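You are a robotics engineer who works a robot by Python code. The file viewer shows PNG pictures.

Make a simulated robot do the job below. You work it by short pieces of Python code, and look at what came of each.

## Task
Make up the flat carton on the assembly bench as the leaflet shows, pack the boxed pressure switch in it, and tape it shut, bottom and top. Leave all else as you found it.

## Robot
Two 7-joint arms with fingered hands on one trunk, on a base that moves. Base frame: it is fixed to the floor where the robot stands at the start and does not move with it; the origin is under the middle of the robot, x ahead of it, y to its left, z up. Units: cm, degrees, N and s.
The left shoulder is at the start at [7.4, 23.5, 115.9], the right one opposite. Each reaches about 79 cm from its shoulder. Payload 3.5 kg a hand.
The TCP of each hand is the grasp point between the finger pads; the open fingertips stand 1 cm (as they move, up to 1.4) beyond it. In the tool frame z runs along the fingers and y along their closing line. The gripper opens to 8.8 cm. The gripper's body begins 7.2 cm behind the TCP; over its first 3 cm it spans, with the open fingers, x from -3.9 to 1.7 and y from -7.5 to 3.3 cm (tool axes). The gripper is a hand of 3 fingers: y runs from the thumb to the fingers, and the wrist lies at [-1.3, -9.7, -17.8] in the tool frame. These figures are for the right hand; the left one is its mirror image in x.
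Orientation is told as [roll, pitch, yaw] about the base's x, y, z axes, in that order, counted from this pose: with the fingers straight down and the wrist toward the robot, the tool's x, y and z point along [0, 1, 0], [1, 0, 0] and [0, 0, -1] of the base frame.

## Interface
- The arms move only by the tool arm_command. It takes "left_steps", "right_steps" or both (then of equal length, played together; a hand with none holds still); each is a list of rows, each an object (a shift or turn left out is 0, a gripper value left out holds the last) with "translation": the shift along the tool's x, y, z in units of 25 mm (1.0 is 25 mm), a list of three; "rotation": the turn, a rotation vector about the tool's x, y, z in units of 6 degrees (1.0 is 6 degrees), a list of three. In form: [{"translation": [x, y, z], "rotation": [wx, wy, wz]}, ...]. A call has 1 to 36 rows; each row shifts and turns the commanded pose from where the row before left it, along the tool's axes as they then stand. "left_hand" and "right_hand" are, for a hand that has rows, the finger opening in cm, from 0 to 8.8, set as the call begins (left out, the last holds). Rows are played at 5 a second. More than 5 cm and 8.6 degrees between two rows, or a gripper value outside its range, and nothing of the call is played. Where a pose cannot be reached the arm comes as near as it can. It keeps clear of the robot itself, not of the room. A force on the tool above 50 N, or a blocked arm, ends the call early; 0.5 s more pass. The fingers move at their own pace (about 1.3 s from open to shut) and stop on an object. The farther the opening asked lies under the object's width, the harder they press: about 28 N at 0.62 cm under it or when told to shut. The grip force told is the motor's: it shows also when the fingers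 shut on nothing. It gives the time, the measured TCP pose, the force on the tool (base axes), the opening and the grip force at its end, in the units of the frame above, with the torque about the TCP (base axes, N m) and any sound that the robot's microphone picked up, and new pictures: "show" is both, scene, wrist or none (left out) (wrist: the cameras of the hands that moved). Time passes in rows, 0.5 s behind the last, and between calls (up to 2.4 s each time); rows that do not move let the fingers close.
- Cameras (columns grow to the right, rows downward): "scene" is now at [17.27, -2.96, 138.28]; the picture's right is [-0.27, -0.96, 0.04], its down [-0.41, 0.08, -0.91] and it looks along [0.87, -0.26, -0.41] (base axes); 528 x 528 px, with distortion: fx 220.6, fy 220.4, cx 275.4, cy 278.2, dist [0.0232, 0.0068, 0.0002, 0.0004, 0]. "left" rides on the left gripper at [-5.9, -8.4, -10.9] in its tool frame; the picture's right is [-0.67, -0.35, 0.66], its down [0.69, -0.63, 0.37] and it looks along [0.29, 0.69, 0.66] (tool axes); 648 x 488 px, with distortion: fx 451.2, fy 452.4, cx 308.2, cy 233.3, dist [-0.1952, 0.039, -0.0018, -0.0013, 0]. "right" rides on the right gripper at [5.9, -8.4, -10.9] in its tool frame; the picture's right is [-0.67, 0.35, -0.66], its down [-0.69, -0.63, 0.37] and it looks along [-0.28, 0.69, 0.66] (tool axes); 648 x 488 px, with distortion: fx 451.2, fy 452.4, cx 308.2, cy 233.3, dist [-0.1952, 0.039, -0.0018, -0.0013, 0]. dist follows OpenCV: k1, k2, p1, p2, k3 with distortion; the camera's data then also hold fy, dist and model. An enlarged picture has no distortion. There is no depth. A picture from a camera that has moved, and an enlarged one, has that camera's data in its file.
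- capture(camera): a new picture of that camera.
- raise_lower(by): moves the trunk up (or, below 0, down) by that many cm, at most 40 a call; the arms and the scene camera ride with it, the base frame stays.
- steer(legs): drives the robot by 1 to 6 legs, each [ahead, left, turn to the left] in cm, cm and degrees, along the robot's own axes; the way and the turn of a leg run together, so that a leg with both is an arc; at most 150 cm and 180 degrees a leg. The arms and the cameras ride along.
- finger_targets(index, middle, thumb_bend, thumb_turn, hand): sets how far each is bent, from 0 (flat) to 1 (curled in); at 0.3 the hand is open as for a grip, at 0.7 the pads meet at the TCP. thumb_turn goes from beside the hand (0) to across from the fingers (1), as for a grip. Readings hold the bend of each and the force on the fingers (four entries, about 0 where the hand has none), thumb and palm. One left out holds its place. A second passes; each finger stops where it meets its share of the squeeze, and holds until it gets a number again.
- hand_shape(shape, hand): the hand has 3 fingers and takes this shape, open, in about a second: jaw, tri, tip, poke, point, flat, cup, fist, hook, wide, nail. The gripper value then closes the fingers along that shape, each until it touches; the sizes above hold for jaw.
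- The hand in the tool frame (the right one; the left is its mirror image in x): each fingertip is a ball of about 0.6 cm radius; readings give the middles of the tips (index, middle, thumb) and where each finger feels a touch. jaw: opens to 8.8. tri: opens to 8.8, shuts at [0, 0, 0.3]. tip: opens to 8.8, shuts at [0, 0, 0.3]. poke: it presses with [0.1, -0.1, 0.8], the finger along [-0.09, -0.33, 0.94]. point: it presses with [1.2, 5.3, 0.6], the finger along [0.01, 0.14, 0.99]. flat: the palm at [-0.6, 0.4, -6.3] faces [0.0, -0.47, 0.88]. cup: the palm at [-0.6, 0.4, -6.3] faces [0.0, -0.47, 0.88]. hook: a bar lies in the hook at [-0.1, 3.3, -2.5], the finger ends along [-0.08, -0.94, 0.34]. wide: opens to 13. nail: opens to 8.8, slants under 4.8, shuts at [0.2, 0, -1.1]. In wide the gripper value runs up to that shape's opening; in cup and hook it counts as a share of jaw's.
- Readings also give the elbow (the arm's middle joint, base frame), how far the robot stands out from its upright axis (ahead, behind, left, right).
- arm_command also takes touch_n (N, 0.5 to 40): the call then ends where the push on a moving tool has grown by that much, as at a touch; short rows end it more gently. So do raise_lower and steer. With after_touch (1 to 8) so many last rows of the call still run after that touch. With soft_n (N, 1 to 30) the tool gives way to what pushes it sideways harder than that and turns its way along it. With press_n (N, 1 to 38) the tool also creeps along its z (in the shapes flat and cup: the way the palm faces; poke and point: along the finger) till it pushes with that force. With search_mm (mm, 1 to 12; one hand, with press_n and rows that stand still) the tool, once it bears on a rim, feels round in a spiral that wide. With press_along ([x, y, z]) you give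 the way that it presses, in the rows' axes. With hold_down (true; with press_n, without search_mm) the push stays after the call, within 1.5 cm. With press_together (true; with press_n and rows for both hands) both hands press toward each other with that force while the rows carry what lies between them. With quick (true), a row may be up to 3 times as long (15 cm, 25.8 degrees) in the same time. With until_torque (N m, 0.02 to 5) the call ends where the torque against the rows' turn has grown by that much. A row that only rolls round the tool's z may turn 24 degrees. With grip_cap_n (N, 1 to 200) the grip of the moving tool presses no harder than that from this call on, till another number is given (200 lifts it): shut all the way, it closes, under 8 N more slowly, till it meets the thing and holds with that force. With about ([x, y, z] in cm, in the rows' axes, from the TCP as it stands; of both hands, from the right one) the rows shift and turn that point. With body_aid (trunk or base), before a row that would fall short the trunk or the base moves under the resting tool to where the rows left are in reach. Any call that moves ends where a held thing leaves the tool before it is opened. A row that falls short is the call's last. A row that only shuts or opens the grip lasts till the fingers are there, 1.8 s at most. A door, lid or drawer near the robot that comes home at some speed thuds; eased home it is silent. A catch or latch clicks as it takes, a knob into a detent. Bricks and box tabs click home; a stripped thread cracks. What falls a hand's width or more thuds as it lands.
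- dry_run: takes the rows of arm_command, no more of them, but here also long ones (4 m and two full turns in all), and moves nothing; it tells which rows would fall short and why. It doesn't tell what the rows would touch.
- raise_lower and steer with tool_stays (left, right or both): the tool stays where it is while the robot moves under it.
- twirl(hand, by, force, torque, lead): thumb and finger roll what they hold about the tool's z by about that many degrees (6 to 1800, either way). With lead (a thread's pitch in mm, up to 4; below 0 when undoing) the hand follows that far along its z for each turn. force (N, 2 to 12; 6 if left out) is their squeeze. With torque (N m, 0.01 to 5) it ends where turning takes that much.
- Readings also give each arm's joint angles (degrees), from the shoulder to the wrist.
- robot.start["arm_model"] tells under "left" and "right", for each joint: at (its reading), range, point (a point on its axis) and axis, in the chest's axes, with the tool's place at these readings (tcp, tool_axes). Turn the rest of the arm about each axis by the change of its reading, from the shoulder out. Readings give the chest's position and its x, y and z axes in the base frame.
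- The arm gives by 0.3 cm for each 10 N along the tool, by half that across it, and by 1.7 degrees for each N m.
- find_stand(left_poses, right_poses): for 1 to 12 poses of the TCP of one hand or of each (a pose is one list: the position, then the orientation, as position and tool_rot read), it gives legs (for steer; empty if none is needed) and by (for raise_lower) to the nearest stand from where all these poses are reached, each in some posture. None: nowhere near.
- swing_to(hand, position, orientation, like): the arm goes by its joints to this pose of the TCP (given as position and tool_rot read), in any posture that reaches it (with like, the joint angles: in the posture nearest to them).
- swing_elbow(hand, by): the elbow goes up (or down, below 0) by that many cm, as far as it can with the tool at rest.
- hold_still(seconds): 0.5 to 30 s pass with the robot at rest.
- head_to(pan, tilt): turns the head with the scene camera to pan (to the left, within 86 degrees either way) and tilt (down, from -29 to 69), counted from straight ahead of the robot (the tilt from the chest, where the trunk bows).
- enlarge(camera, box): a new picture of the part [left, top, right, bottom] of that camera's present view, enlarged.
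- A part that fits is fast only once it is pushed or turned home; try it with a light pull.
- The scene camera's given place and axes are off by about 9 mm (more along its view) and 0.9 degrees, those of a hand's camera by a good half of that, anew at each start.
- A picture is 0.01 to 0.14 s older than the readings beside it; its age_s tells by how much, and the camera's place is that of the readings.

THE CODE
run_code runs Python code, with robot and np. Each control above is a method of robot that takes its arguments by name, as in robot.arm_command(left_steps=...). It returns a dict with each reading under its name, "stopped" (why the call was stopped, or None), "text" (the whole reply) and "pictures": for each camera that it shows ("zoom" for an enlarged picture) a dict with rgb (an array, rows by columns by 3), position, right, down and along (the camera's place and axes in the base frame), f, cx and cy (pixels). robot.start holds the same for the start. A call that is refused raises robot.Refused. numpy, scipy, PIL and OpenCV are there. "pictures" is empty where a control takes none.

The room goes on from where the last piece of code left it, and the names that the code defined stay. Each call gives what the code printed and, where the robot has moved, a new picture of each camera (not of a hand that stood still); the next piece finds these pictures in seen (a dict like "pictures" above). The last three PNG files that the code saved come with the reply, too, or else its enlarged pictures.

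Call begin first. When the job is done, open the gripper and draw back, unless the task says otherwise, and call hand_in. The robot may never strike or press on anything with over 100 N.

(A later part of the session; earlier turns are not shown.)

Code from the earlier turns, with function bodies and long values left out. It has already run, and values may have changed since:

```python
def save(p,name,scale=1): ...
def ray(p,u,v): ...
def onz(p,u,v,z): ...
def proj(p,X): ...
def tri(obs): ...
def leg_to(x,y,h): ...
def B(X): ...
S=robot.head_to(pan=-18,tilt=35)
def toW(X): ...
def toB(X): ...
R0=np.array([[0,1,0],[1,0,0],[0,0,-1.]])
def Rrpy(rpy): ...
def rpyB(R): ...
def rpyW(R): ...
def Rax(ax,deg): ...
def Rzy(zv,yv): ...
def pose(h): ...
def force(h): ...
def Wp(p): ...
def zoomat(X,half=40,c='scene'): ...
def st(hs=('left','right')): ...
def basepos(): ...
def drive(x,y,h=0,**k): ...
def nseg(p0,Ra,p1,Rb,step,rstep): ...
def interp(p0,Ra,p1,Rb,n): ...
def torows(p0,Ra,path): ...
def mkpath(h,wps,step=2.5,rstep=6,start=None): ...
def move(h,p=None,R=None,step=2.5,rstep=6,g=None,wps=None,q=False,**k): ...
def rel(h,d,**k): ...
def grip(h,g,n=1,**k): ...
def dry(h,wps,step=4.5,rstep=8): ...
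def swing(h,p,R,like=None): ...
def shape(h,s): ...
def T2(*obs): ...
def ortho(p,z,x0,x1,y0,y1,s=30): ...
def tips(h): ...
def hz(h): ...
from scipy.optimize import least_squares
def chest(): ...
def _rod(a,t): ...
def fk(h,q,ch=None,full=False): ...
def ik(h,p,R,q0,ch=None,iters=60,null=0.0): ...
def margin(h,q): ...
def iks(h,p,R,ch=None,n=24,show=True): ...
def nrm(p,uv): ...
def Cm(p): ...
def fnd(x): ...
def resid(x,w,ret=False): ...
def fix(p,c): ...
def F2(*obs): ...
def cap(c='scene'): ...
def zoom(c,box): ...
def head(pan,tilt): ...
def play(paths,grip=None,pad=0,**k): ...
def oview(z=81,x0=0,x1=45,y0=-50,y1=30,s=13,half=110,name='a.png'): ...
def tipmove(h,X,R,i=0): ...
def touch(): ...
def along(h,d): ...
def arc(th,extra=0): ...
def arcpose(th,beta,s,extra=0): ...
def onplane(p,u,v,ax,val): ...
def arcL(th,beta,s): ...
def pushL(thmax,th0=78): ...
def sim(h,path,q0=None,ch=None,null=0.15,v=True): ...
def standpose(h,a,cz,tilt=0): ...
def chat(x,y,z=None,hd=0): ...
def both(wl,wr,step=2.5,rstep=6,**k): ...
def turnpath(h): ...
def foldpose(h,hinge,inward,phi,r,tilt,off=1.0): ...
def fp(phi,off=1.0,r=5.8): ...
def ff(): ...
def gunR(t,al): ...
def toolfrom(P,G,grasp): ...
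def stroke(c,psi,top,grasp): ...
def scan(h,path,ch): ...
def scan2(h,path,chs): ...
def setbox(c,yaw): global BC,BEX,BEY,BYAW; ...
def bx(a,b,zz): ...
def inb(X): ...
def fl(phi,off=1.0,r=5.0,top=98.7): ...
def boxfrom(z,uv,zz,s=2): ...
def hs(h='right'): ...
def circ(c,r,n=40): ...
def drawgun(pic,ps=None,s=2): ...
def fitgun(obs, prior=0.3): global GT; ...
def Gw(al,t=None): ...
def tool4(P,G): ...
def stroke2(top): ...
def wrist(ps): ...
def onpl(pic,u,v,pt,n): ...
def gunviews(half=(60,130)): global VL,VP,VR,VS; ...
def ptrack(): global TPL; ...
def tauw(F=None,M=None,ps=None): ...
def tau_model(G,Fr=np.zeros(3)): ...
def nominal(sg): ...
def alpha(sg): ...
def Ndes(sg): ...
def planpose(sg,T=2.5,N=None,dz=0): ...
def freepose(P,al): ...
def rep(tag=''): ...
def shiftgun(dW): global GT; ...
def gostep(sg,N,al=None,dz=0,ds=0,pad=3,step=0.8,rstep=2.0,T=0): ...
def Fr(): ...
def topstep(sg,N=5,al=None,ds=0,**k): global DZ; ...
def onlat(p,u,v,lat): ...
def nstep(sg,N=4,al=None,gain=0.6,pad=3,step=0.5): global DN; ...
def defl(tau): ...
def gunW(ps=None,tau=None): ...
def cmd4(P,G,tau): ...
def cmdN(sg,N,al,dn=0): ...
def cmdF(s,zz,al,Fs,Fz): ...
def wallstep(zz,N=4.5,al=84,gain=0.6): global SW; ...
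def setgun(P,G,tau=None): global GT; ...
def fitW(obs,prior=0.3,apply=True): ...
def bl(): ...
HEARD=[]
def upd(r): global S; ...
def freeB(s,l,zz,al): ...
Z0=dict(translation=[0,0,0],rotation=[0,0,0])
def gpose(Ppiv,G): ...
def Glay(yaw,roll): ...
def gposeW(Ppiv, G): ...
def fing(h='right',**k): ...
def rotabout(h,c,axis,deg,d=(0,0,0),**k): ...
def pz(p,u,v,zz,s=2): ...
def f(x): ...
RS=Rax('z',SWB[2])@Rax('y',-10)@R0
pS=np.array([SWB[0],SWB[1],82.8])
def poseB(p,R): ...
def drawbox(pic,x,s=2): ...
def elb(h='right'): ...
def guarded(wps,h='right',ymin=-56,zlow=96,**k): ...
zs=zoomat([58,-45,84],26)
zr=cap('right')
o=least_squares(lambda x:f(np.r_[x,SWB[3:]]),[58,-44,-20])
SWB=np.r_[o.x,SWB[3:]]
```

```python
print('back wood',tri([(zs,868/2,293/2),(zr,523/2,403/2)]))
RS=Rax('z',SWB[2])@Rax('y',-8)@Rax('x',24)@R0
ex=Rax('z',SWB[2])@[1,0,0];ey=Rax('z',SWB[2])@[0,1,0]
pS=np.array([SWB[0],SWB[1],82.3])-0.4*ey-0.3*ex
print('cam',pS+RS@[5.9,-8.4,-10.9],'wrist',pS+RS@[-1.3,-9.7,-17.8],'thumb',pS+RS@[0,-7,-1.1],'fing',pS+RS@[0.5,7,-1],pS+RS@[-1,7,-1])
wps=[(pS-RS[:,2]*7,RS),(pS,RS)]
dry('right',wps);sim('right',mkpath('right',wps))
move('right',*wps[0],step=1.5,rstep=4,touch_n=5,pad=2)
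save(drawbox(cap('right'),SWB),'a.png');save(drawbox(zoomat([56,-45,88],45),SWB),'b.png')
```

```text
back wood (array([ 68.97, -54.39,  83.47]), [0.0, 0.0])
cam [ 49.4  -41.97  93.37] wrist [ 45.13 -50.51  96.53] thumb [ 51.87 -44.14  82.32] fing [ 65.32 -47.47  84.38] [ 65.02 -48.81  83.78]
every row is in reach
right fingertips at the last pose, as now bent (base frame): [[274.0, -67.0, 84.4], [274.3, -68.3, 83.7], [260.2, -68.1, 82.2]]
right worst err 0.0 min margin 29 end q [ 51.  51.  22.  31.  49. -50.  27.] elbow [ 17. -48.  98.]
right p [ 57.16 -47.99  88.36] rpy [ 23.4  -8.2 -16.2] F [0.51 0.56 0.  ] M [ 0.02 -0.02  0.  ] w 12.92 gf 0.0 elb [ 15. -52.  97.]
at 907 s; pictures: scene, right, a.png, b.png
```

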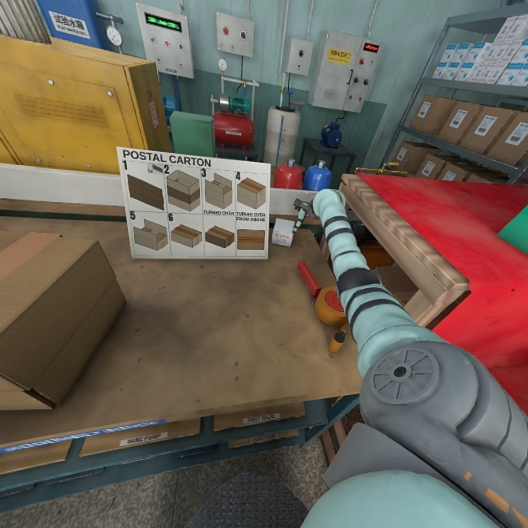

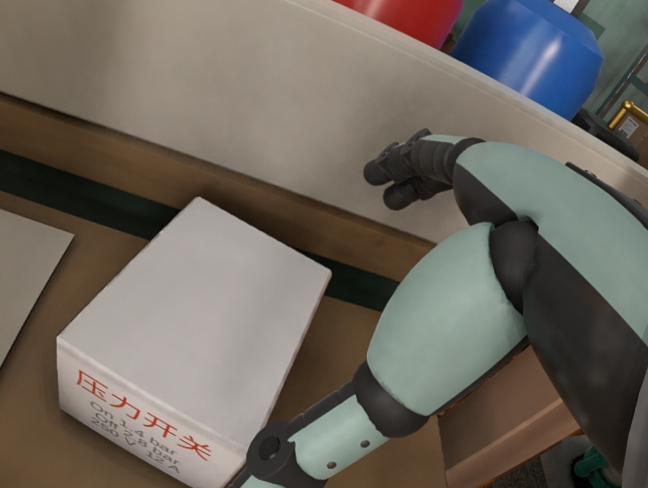

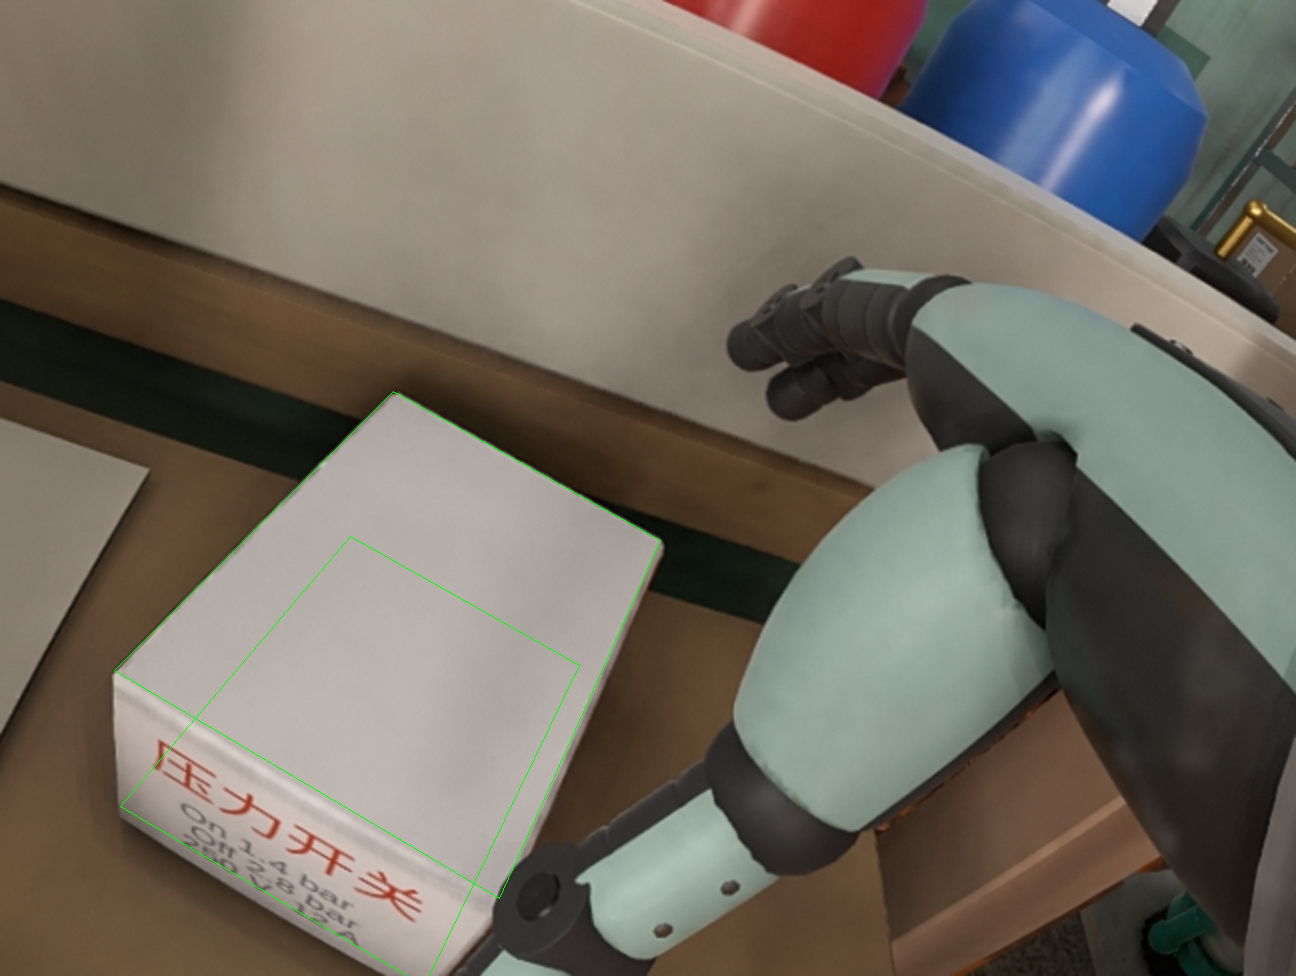

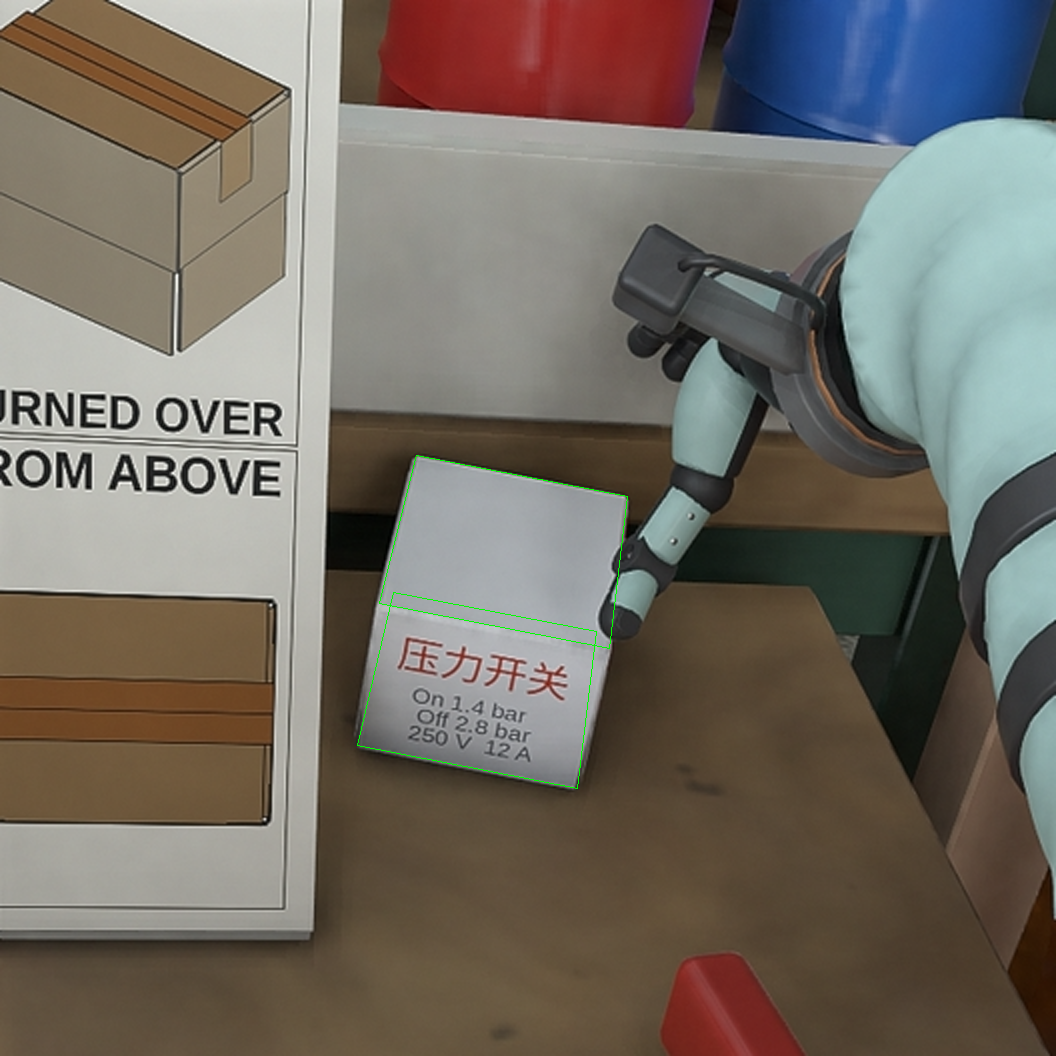

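```python
move('right',pS,RS,step=1.0,touch_n=4,pad=2);print(tips('right'))
save(drawbox(zoomat([56,-45,88],45),SWB),'a.png')
if not S['stopped']:
    upd(robot.arm_command(right_steps=[Z0]*10,right_hand=6.0,grip_cap_n=22));st('right');print(tips('right'),S['right_finger forces'])
save(drawbox(zoomat([56,-45,88],45),SWB),'b.png')
```

```text
right p [ 58.51 -46.08  83.45] rpy [ 24.4  -8.2 -16.4] F [-0.28  0.1  -0.2 ] M [-0.02 -0.02  0.01] w 12.93 gf 0.0 elb [ 15. -49.  97.]
STOPPED stopped in row 7 (right hand): the force on the tool changed by as much as was asked; the commanded pose now lies on the row's line, as far along as the tool got
[[ 65.01 -48.08  85.74]
 [ 64.79 -49.34  85.07]
 [ 51.44 -44.39  83.78]]
at 910 s; pictures: scene, right, a.png, b.png
```

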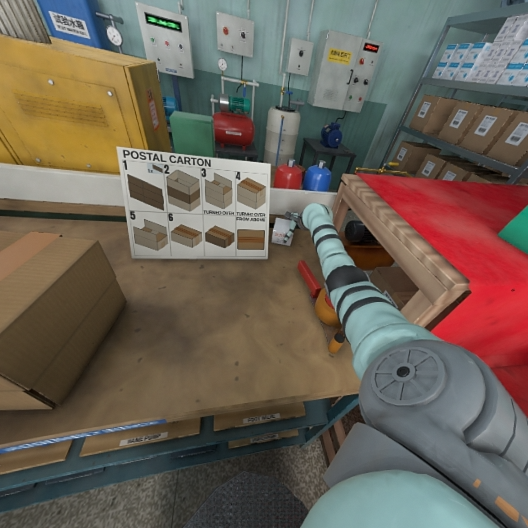

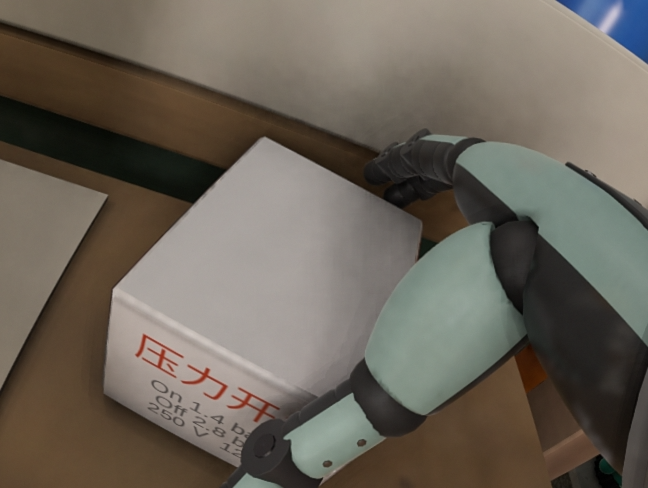

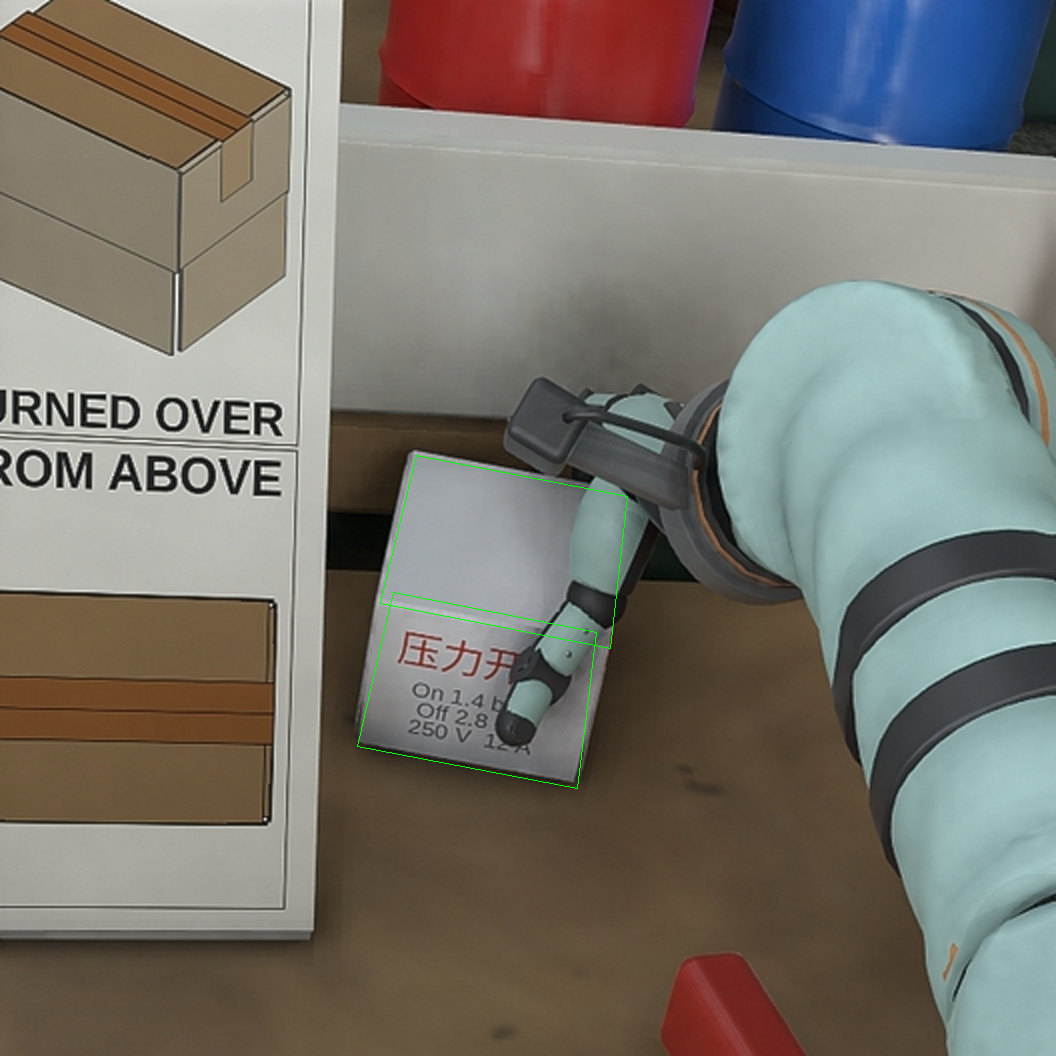

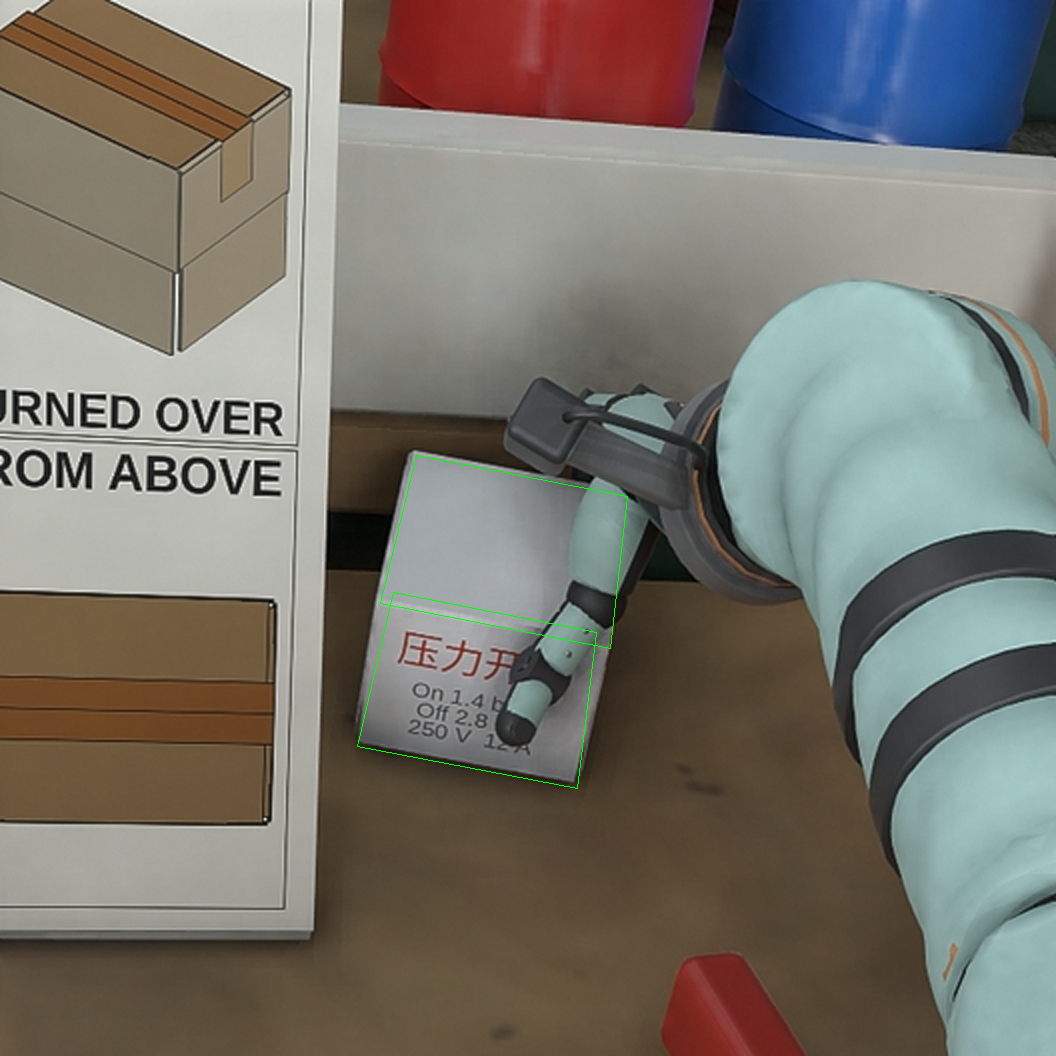

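```python
RS=Rax('z',SWB[2])@Rax('y',-2)@Rax('x',22)@R0
pS=np.array([SWB[0],SWB[1],83.3])-0.3*ey+0.1*ex
sim('right',[(pS,RS)]);dry('right',[(pS,RS)])
move('right',pS,RS,step=0.6,rstep=2,touch_n=4,pad=2);print(tips('right'))
upd(robot.arm_command(right_steps=[Z0]*10,right_hand=6.0,grip_cap_n=22));st('right');print(tips('right'),S['right_finger forces'],S.get('right_touch'))
save(drawbox(zoomat([56,-45,88],45),SWB),'b.png')
```

```text
right worst err 0.99 min margin 0 end q [ 71.  57.  17.   2.  48. -45.  15.] elbow [ 19. -45. 107.]
every row is in reach
right fingertips at the last pose, as now bent (base frame): [[274.6, -66.9, 85.0], [274.8, -68.2, 84.3], [260.6, -68.1, 84.5]]
right p [ 59.15 -45.82  83.46] rpy [ 22.4  -3.  -15.6] F [-0.75  0.58 -0.2 ] M [ 0.01  0.02 -0.05] w 12.98 gf 0.0 elb [ 19. -46. 105.]
[[ 65.86 -47.74  85.13]
 [ 65.59 -49.    84.49]
 [ 52.11 -44.47  84.2 ]]
right p [ 59.23 -46.    83.61] rpy [ 22.5  -3.2 -15.8] F [ 2.43 -0.31  3.9 ] M [-0.04 -0.14 -0.09] w 11.4 gf 5.0 elb [ 19. -46. 106.]
[[ 65.07 -47.32  84.57]
 [ 64.52 -48.39  83.64]
 [ 52.59 -44.4   84.2 ]] [5.4, 2.1, 0.0, 0.1, 3.7, 0.0] [[0.48, 5.46, -1.59], [-0.93, 5.29, -0.12], [-0.35, -4.6, -2.49]]
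at 914 s; pictures: scene, right, b.png
```

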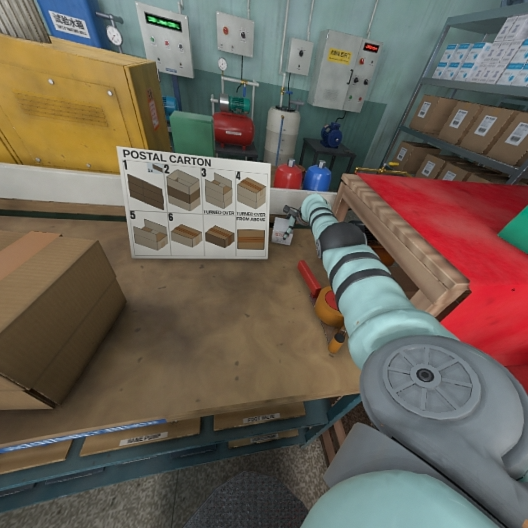

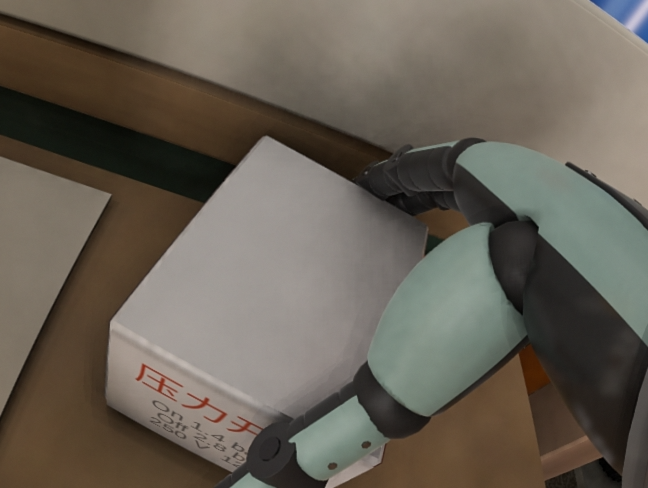

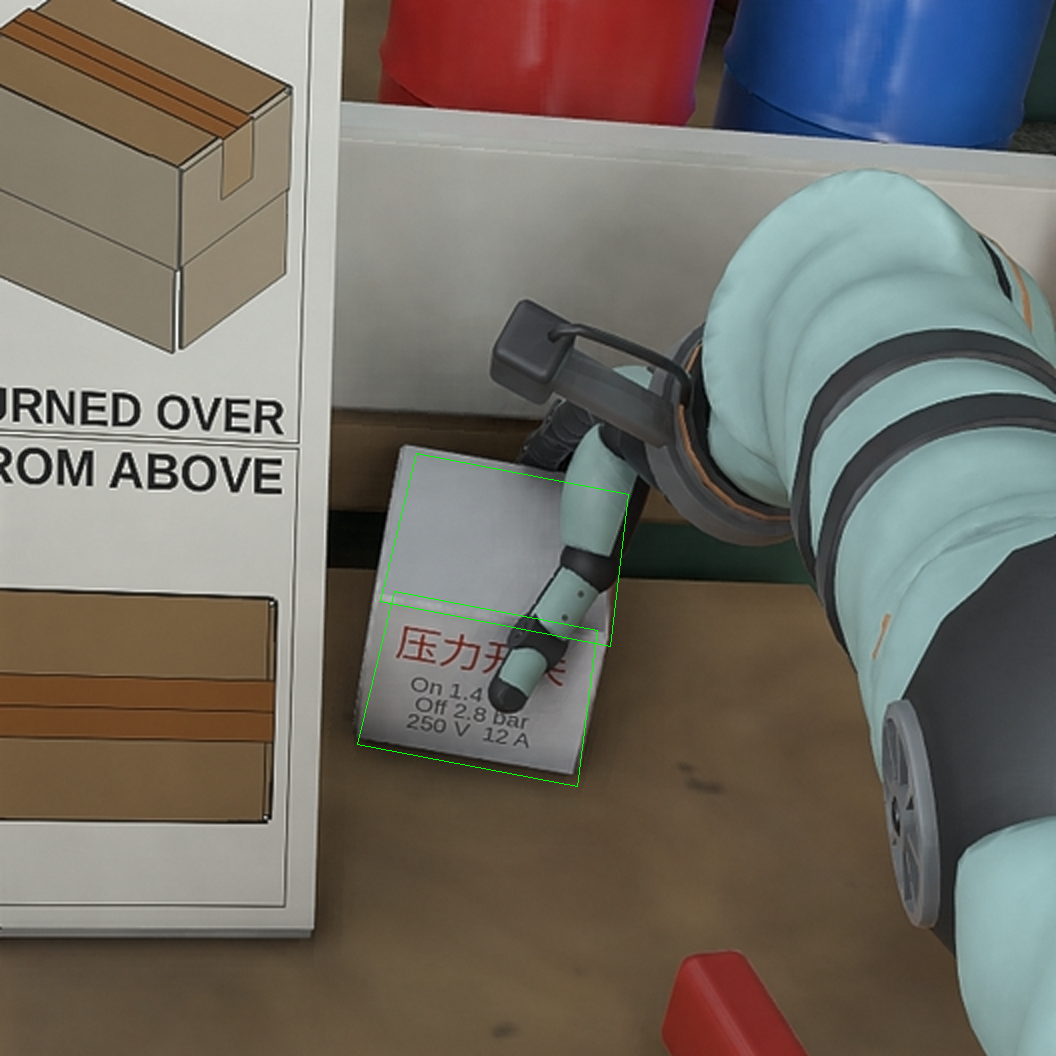

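```python
upd(robot.arm_command(right_steps=[Z0]*6,right_hand=13.0))
move('right',pS-RS[:,2]*8-ex*1.0,Rax('z',SWB[2])@Rax('y',-10)@Rax('x',22)@R0,step=1,touch_n=5,pad=1)
shape('right','jaw')
zs=zoomat([58,-45,84],26);save(zs,'a.png',2);zr=cap('right');save(zr,'b.png',2)
def RW_(yaw,th,lean=0): return Rax('z',yaw)@Rax('y',-th)@Rax('x',lean)@Rax('z',90)@R0
pS=np.array([SWB[0],SWB[1],82.9]);R2=RW_(SWB[2],40)
print('cam',pS+R2@[5.9,-8.4,-10.9],'wrist',pS+R2@[-1.3,-9.7,-17.8])
wps=[(pS+[-5,-2,10],R2),(pS-R2[:,2]*7,R2),(pS,R2)]
o=sim('right',mkpath('right',wps));print([x[2][3].round(0).tolist() for x in o][::2]);dry('right',wps)
```

```text
!!! ['right hand out of reach, approached as far as the arm can: row 1 (row 1: joint 4 at its end (1 is at the shoulder); short by 0.5 cm and 1.0 degrees)']
Traceback (most recent call last):
  File "code173", line 2, in <module>
    move('right',pS-RS[:,2]*8-ex*1.0,Rax('z',SWB[2])@Rax('y',-10)@Rax('x',22)@R0,step=1,touch_n=5,pad=1)
    ~~~~^^^^^^^^^^^^^^^^^^^^^^^^^^^^^^^^^^^^^^^^^^^^^^^^^^^^^^^^^^^^^^^^^^^^^^^^^^^^^^^^^^^^^^^^^^^^^^^^
  File "code9", line 73, in move
    play({h:mkpath(h,wps or [(p,R)],step,rstep)},grip=None if g is None else {h:g},**k)
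    ~~~~^^^^^^^^^^^^^^^^^^^^^^^^^^^^^^^^^^^^^^^^^^^^^^^^^^^^^^^^^^^^^^^^^^^^^^^^^^^^^^^
  File "code23", line 13, in play
    print('!!!',[l for l in S['text'].split('\n') if 'out of reach' in l]); raise RuntimeError('out of reach')
                                                                            ^^^^^^^^^^^^^^^^^^^^^^^^^^^^^^^^^^
RuntimeError: out of reach
at 919 s; pictures: scene, right
```

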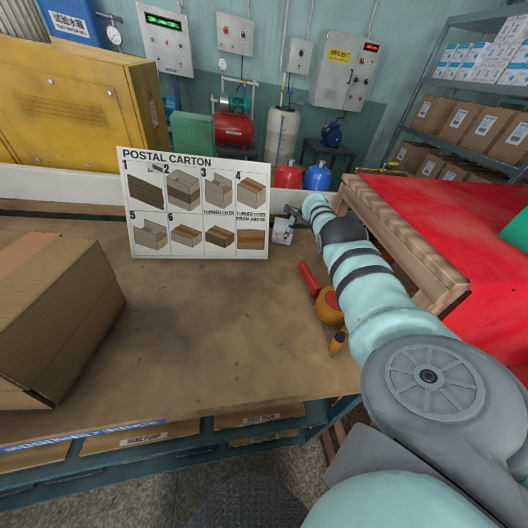

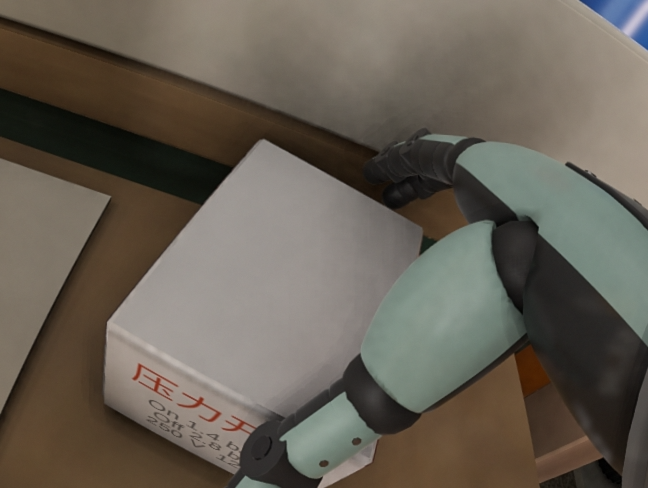

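```python
st('right');print(S['right_joint angles'],robot.start['arm_model']['right']['range'],S['right_finger forces'])
upd(robot.raise_lower(by=6,touch_n=6));st();print(S['right_joint angles'],tips('right'),chest()[0])
```

```text
right p [ 59.22 -45.97  83.89] rpy [ 22.4  -3.1 -15.4] F [ 1.42 -0.8   1.1 ] M [0.01 0.01 0.  ] w 12.97 gf 0.1 elb [ 19. -46. 107.]
[70.6, 57.6, 18.5, 2.6, 48.9, -46.0, 13.7] [[-66.0, 170.0], [-23.0, 147.0], [-147.0, 147.0], [2.0, 144.0], [-164.0, 164.0], [-164.0, 164.0], [-172.0, 172.0]] [0.1, 0.0, 0.0, 0.0, 0.0, 0.0]
left p [-11.94   9.32 113.06] rpy [  0.2   0.2 -64.3] F [ 0.06 -0.76 -0.4 ] M [-0.03  0.02 -0.02] w 0.36 gf 0.0 elb [-41.  26. 120.]
right p [ 58.68 -46.42  94.4 ] rpy [ 25.2  -5.5 -15.6] F [0.25 0.12 0.6 ] M [ 0.01 -0.01 -0.04] w 12.97 gf 0.0 elb [ 17. -48. 112.]
[65.4, 55.5, 24.5, 12.2, 43.9, -51.4, 19.7] [[ 65.3  -48.33  96.37]
 [ 65.11 -49.54  95.73]
 [ 51.68 -45.    94.88]] [-30.64 -26.55 115.73]
at 923 s; pictures: scene, right, left
```

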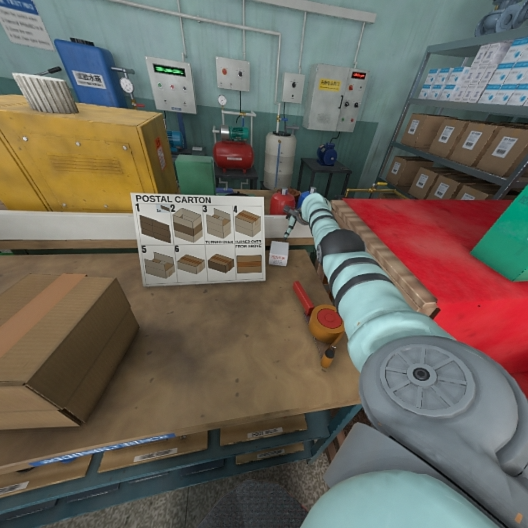

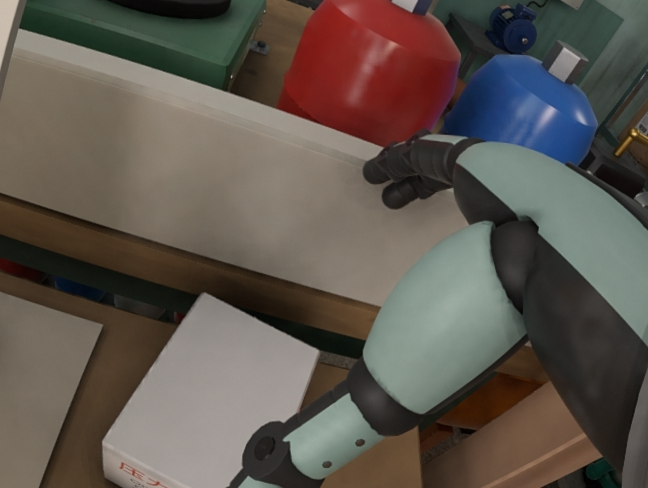

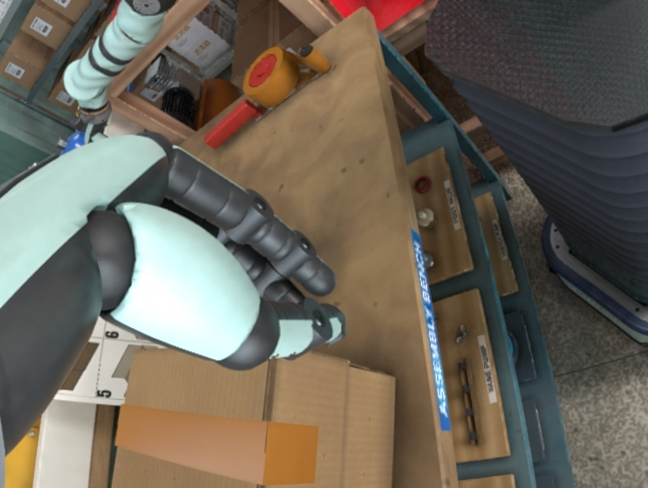

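```python
rel('right',[-5,0,0],step=1.0,q=True);shape('right','jaw');print(S['right_joint angles'],elb())
zs=zoomat([58,-45,84],26);save(zs,'a.png',2);zr=cap('right');save(zr,'b.png',2)
def RW_(yaw,th,lean=0): return Rax('z',yaw)@Rax('y',-th)@Rax('x',lean)@Rax('z',90)@R0
pS=np.array([SWB[0],SWB[1],82.9]);R2=RW_(SWB[2],40)
print('cam',pS+R2@[5.9,-8.4,-10.9],'wrist',pS+R2@[-1.3,-9.7,-17.8])
wps=[(pS+[-2,-1,13],R2)]
o=sim('right',mkpath('right',wps));print([x[2][3].round(0).tolist() for x in o][::2]);dry('right',wps)
sim('right',[(pS-R2[:,2]*f,R2) for f in [9,7,5,3,1,0]],q0=o[-1][0],ch=(np.array([-27.9,-24.5,106.]),chest()[1]))
```

```text
[38.7, 49.8, 26.1, 56.9, 52.1, -71.9, 45.6] [ 12.38 -51.97 101.93]
cam [ 45.8  -50.26  87.46] wrist [ 46.48 -51.8   97.37]
right worst err 0.01 min margin 26 end q [ 56.  54.  26.  28.  69. -69. -83.] elbow [ 16. -49. 109.]
[[13.0, -52.0, 103.0], [13.0, -52.0, 103.0], [13.0, -52.0, 104.0], [14.0, -52.0, 104.0], [14.0, -52.0, 105.0], [14.0, -51.0, 106.0], [15.0, -51.0, 106.0], [15.0, -50.0, 107.0], [16.0, -49.0, 108.0]]
every row is in reach
right fingertips at the last pose, as now bent (base frame): [[265.4, -63.4, 95.5], [266.6, -63.3, 96.3], [266.3, -73.4, 95.9]]
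right worst err 0.01 min margin 28 end q [ 51.  53.  28.  30.  71. -68. -85.] elbow [ 18. -48.  97.]
at 926 s; pictures: scene, right, a.png, b.png
```

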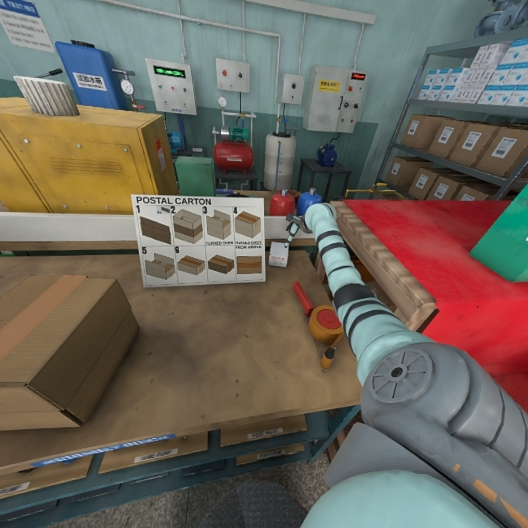

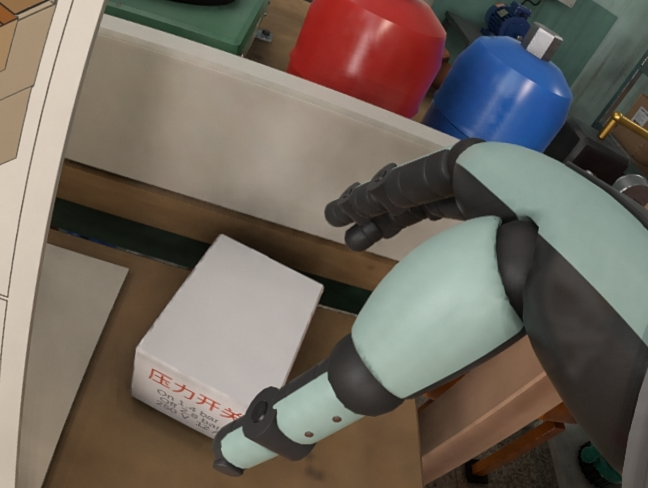

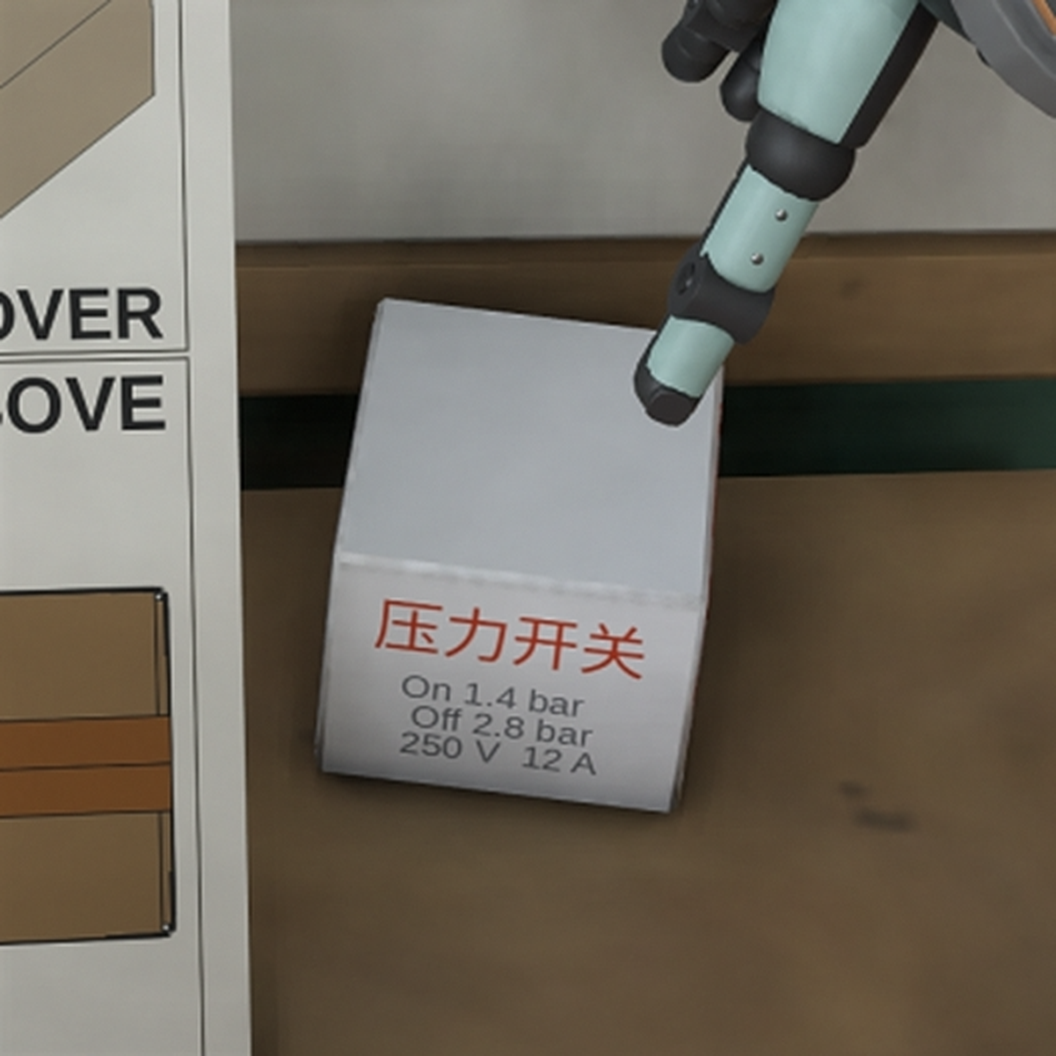

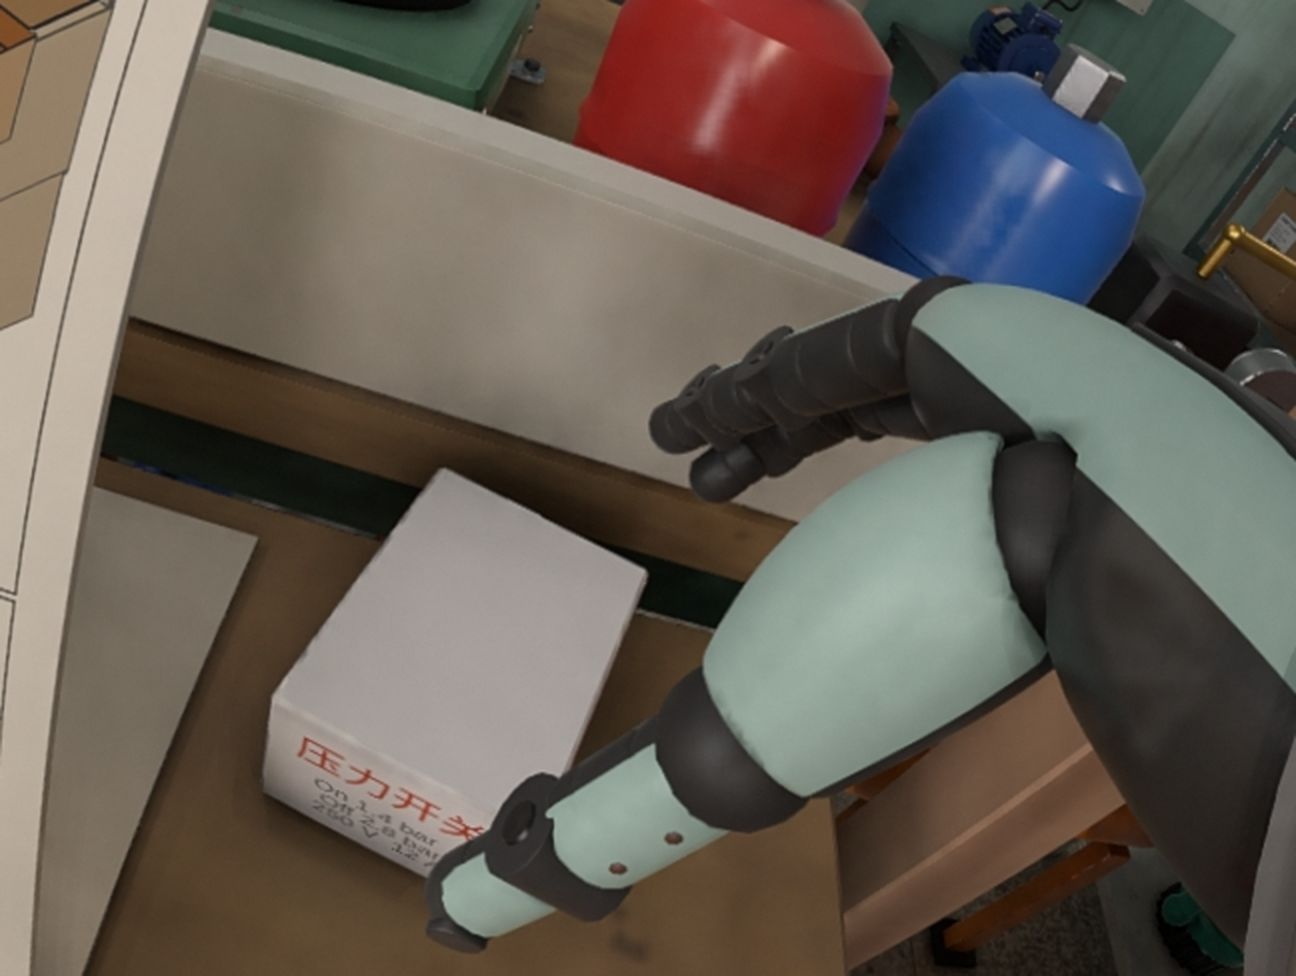

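```python
obsS=[(zs,(-1,1,0),(320,770)),(zs,(-1,-1,0),(672,813)),(zs,(-1,1,1),(337,555)),(zs,(-1,-1,1),(707,602)),(zs,(1,1,1),(382,297)),
      (zr,(-1,1,0),(264,793)),(zr,(-1,1,1),(272,693)),(zr,(1,1,1),(442,467)),(zr,(1,-1,1),(648,573))]
o=least_squares(lambda x:f(np.r_[x,SWB[3:]]),SWB[:3]);print(o.x,o.fun.round(2));SWB=np.r_[o.x,SWB[3:]]
ex=Rax('z',SWB[2])@[1,0,0];ey=Rax('z',SWB[2])@[0,1,0]
pS=np.array([SWB[0],SWB[1],83.0])-0.3*ex;R2=RW_(SWB[2],42)
move('right',pS+[-4,-5,13],R2,step=1.5,rstep=6,touch_n=5,pad=1);print(S['right_joint angles'])
upd(robot.raise_lower(by=-10,tool_stays='right'));st();print(S['right_joint angles'],chest()[0])
wps=[(pS+[0,-2,7],R2),(pS+[0,0,4],R2),(pS,R2)]
o=sim('right',mkpath('right',wps));print([x[2][3].round(0).tolist() for x in o]);dry('right',wps)
```

```text
[ 59.72 -45.13 -13.74] [-0.05  0.   -0.03 -0.02 -0.01 -0.02 -0.07 -0.09 -0.04  0.06  0.02 -0.08  0.08  0.16  0.03  0.08  0.02  0.01]
right p [ 55.39 -49.96  96.  ] rpy [-42.2   0.   76.2] F [-0.8  -0.47 -0.7 ] M [-0.03 -0.01 -0.01] w 8.57 gf 0.1 elb [ 14. -54. 107.]
[43.1, 58.8, 20.3, 41.0, 85.0, -71.0, -80.4]
left p [-11.91   9.22 103.13] rpy [  0.2   0.4 -64.3] F [-0.07 -0.51  0.4 ] M [-0.    0.02  0.  ] w 0.36 gf 0.1 elb [-40.  28. 110.]
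right p [ 55.45 -50.19  96.25] rpy [-42.1   0.   76.1] F [-0.16 -0.47 -0.3 ] M [-0.04  0.01 -0.04] w 8.57 gf 0.1 elb [ 16. -56.  98.]
[43.2, 70.9, 24.3, 56.3, 94.4, -84.8, -61.7] [-27.34 -24.3  105.48]
right worst err 0.0 min margin 34 end q [ 54.  55.  29.  36.  74. -70. -84.] elbow [ 18. -48.  95.]
[[17.0, -54.0, 98.0], [17.0, -53.0, 98.0], [18.0, -51.0, 98.0], [19.0, -50.0, 98.0], [18.0, -49.0, 97.0], [18.0, -49.0, 96.0], [18.0, -49.0, 95.0], [18.0, -48.0, 95.0]]
every row is in reach
right fingertips at the last pose, as now bent (base frame): [[266.9, -61.4, 82.3], [268.0, -61.3, 83.2], [268.1, -71.3, 82.7]]
at 933 s; pictures: scene, right, left
```

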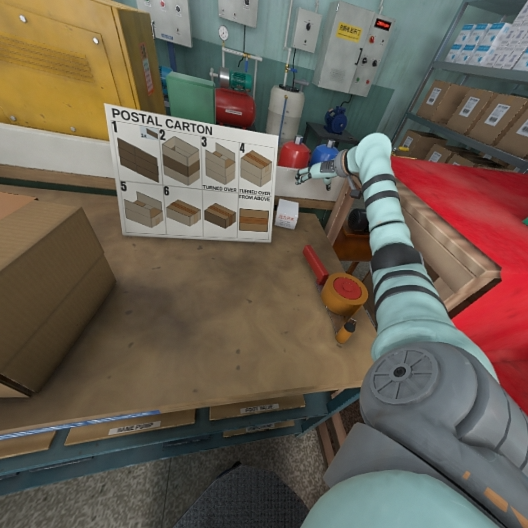

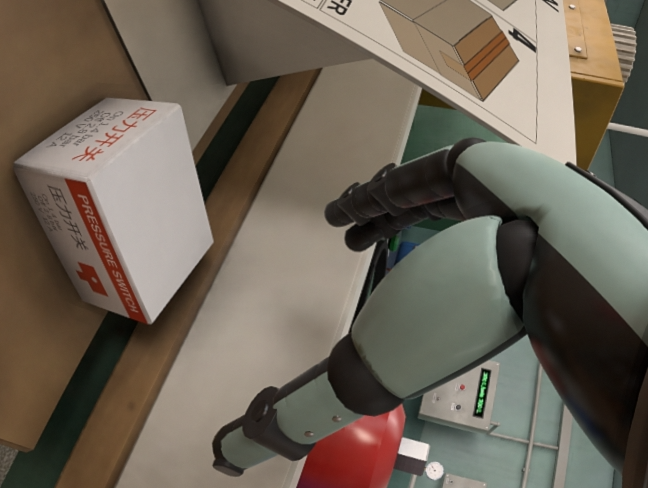

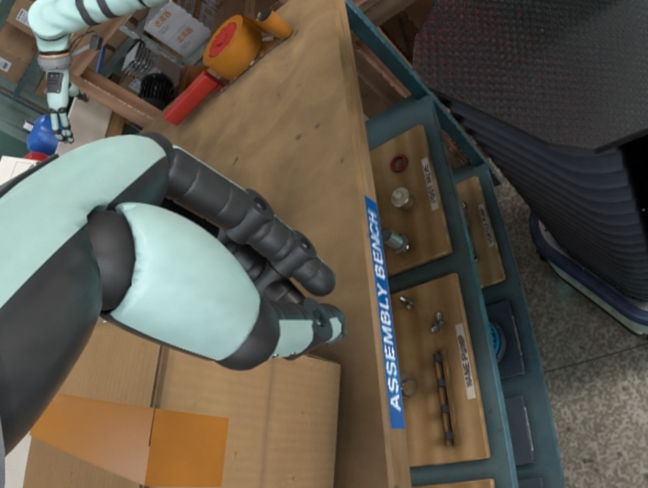

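```python
move('right',wps=wps[:2],step=1.2,g=8.8,touch_n=4,pad=2)
tp=tips('right');print([( (t_-pS)@ex,(t_-pS)@ey,t_[2]) for t_ in tp])
save(drawbox(cap('right'),SWB),'a.png');save(drawbox(zoomat([56,-45,88],40),SWB),'b.png')
```

```text
right p [ 59.34 -44.85  86.8 ] rpy [-42.    0.   76.5] F [-0.45 -0.38 -0.6 ] M [-0.01  0.    0.  ] w 8.57 gf 0.0 elb [ 18. -51.  96.]
[(np.float64(-0.37842969585010117), np.float64(5.204059027646562), np.float64(86.29451138696076)), (np.float64(0.7340454032886824), np.float64(5.218725964412135), np.float64(87.12130279642393)), (np.float64(-0.030999216889951213), np.float64(-4.814571662892166), np.float64(86.7175139270063))]
at 938 s; pictures: scene, right, a.png, b.png
```

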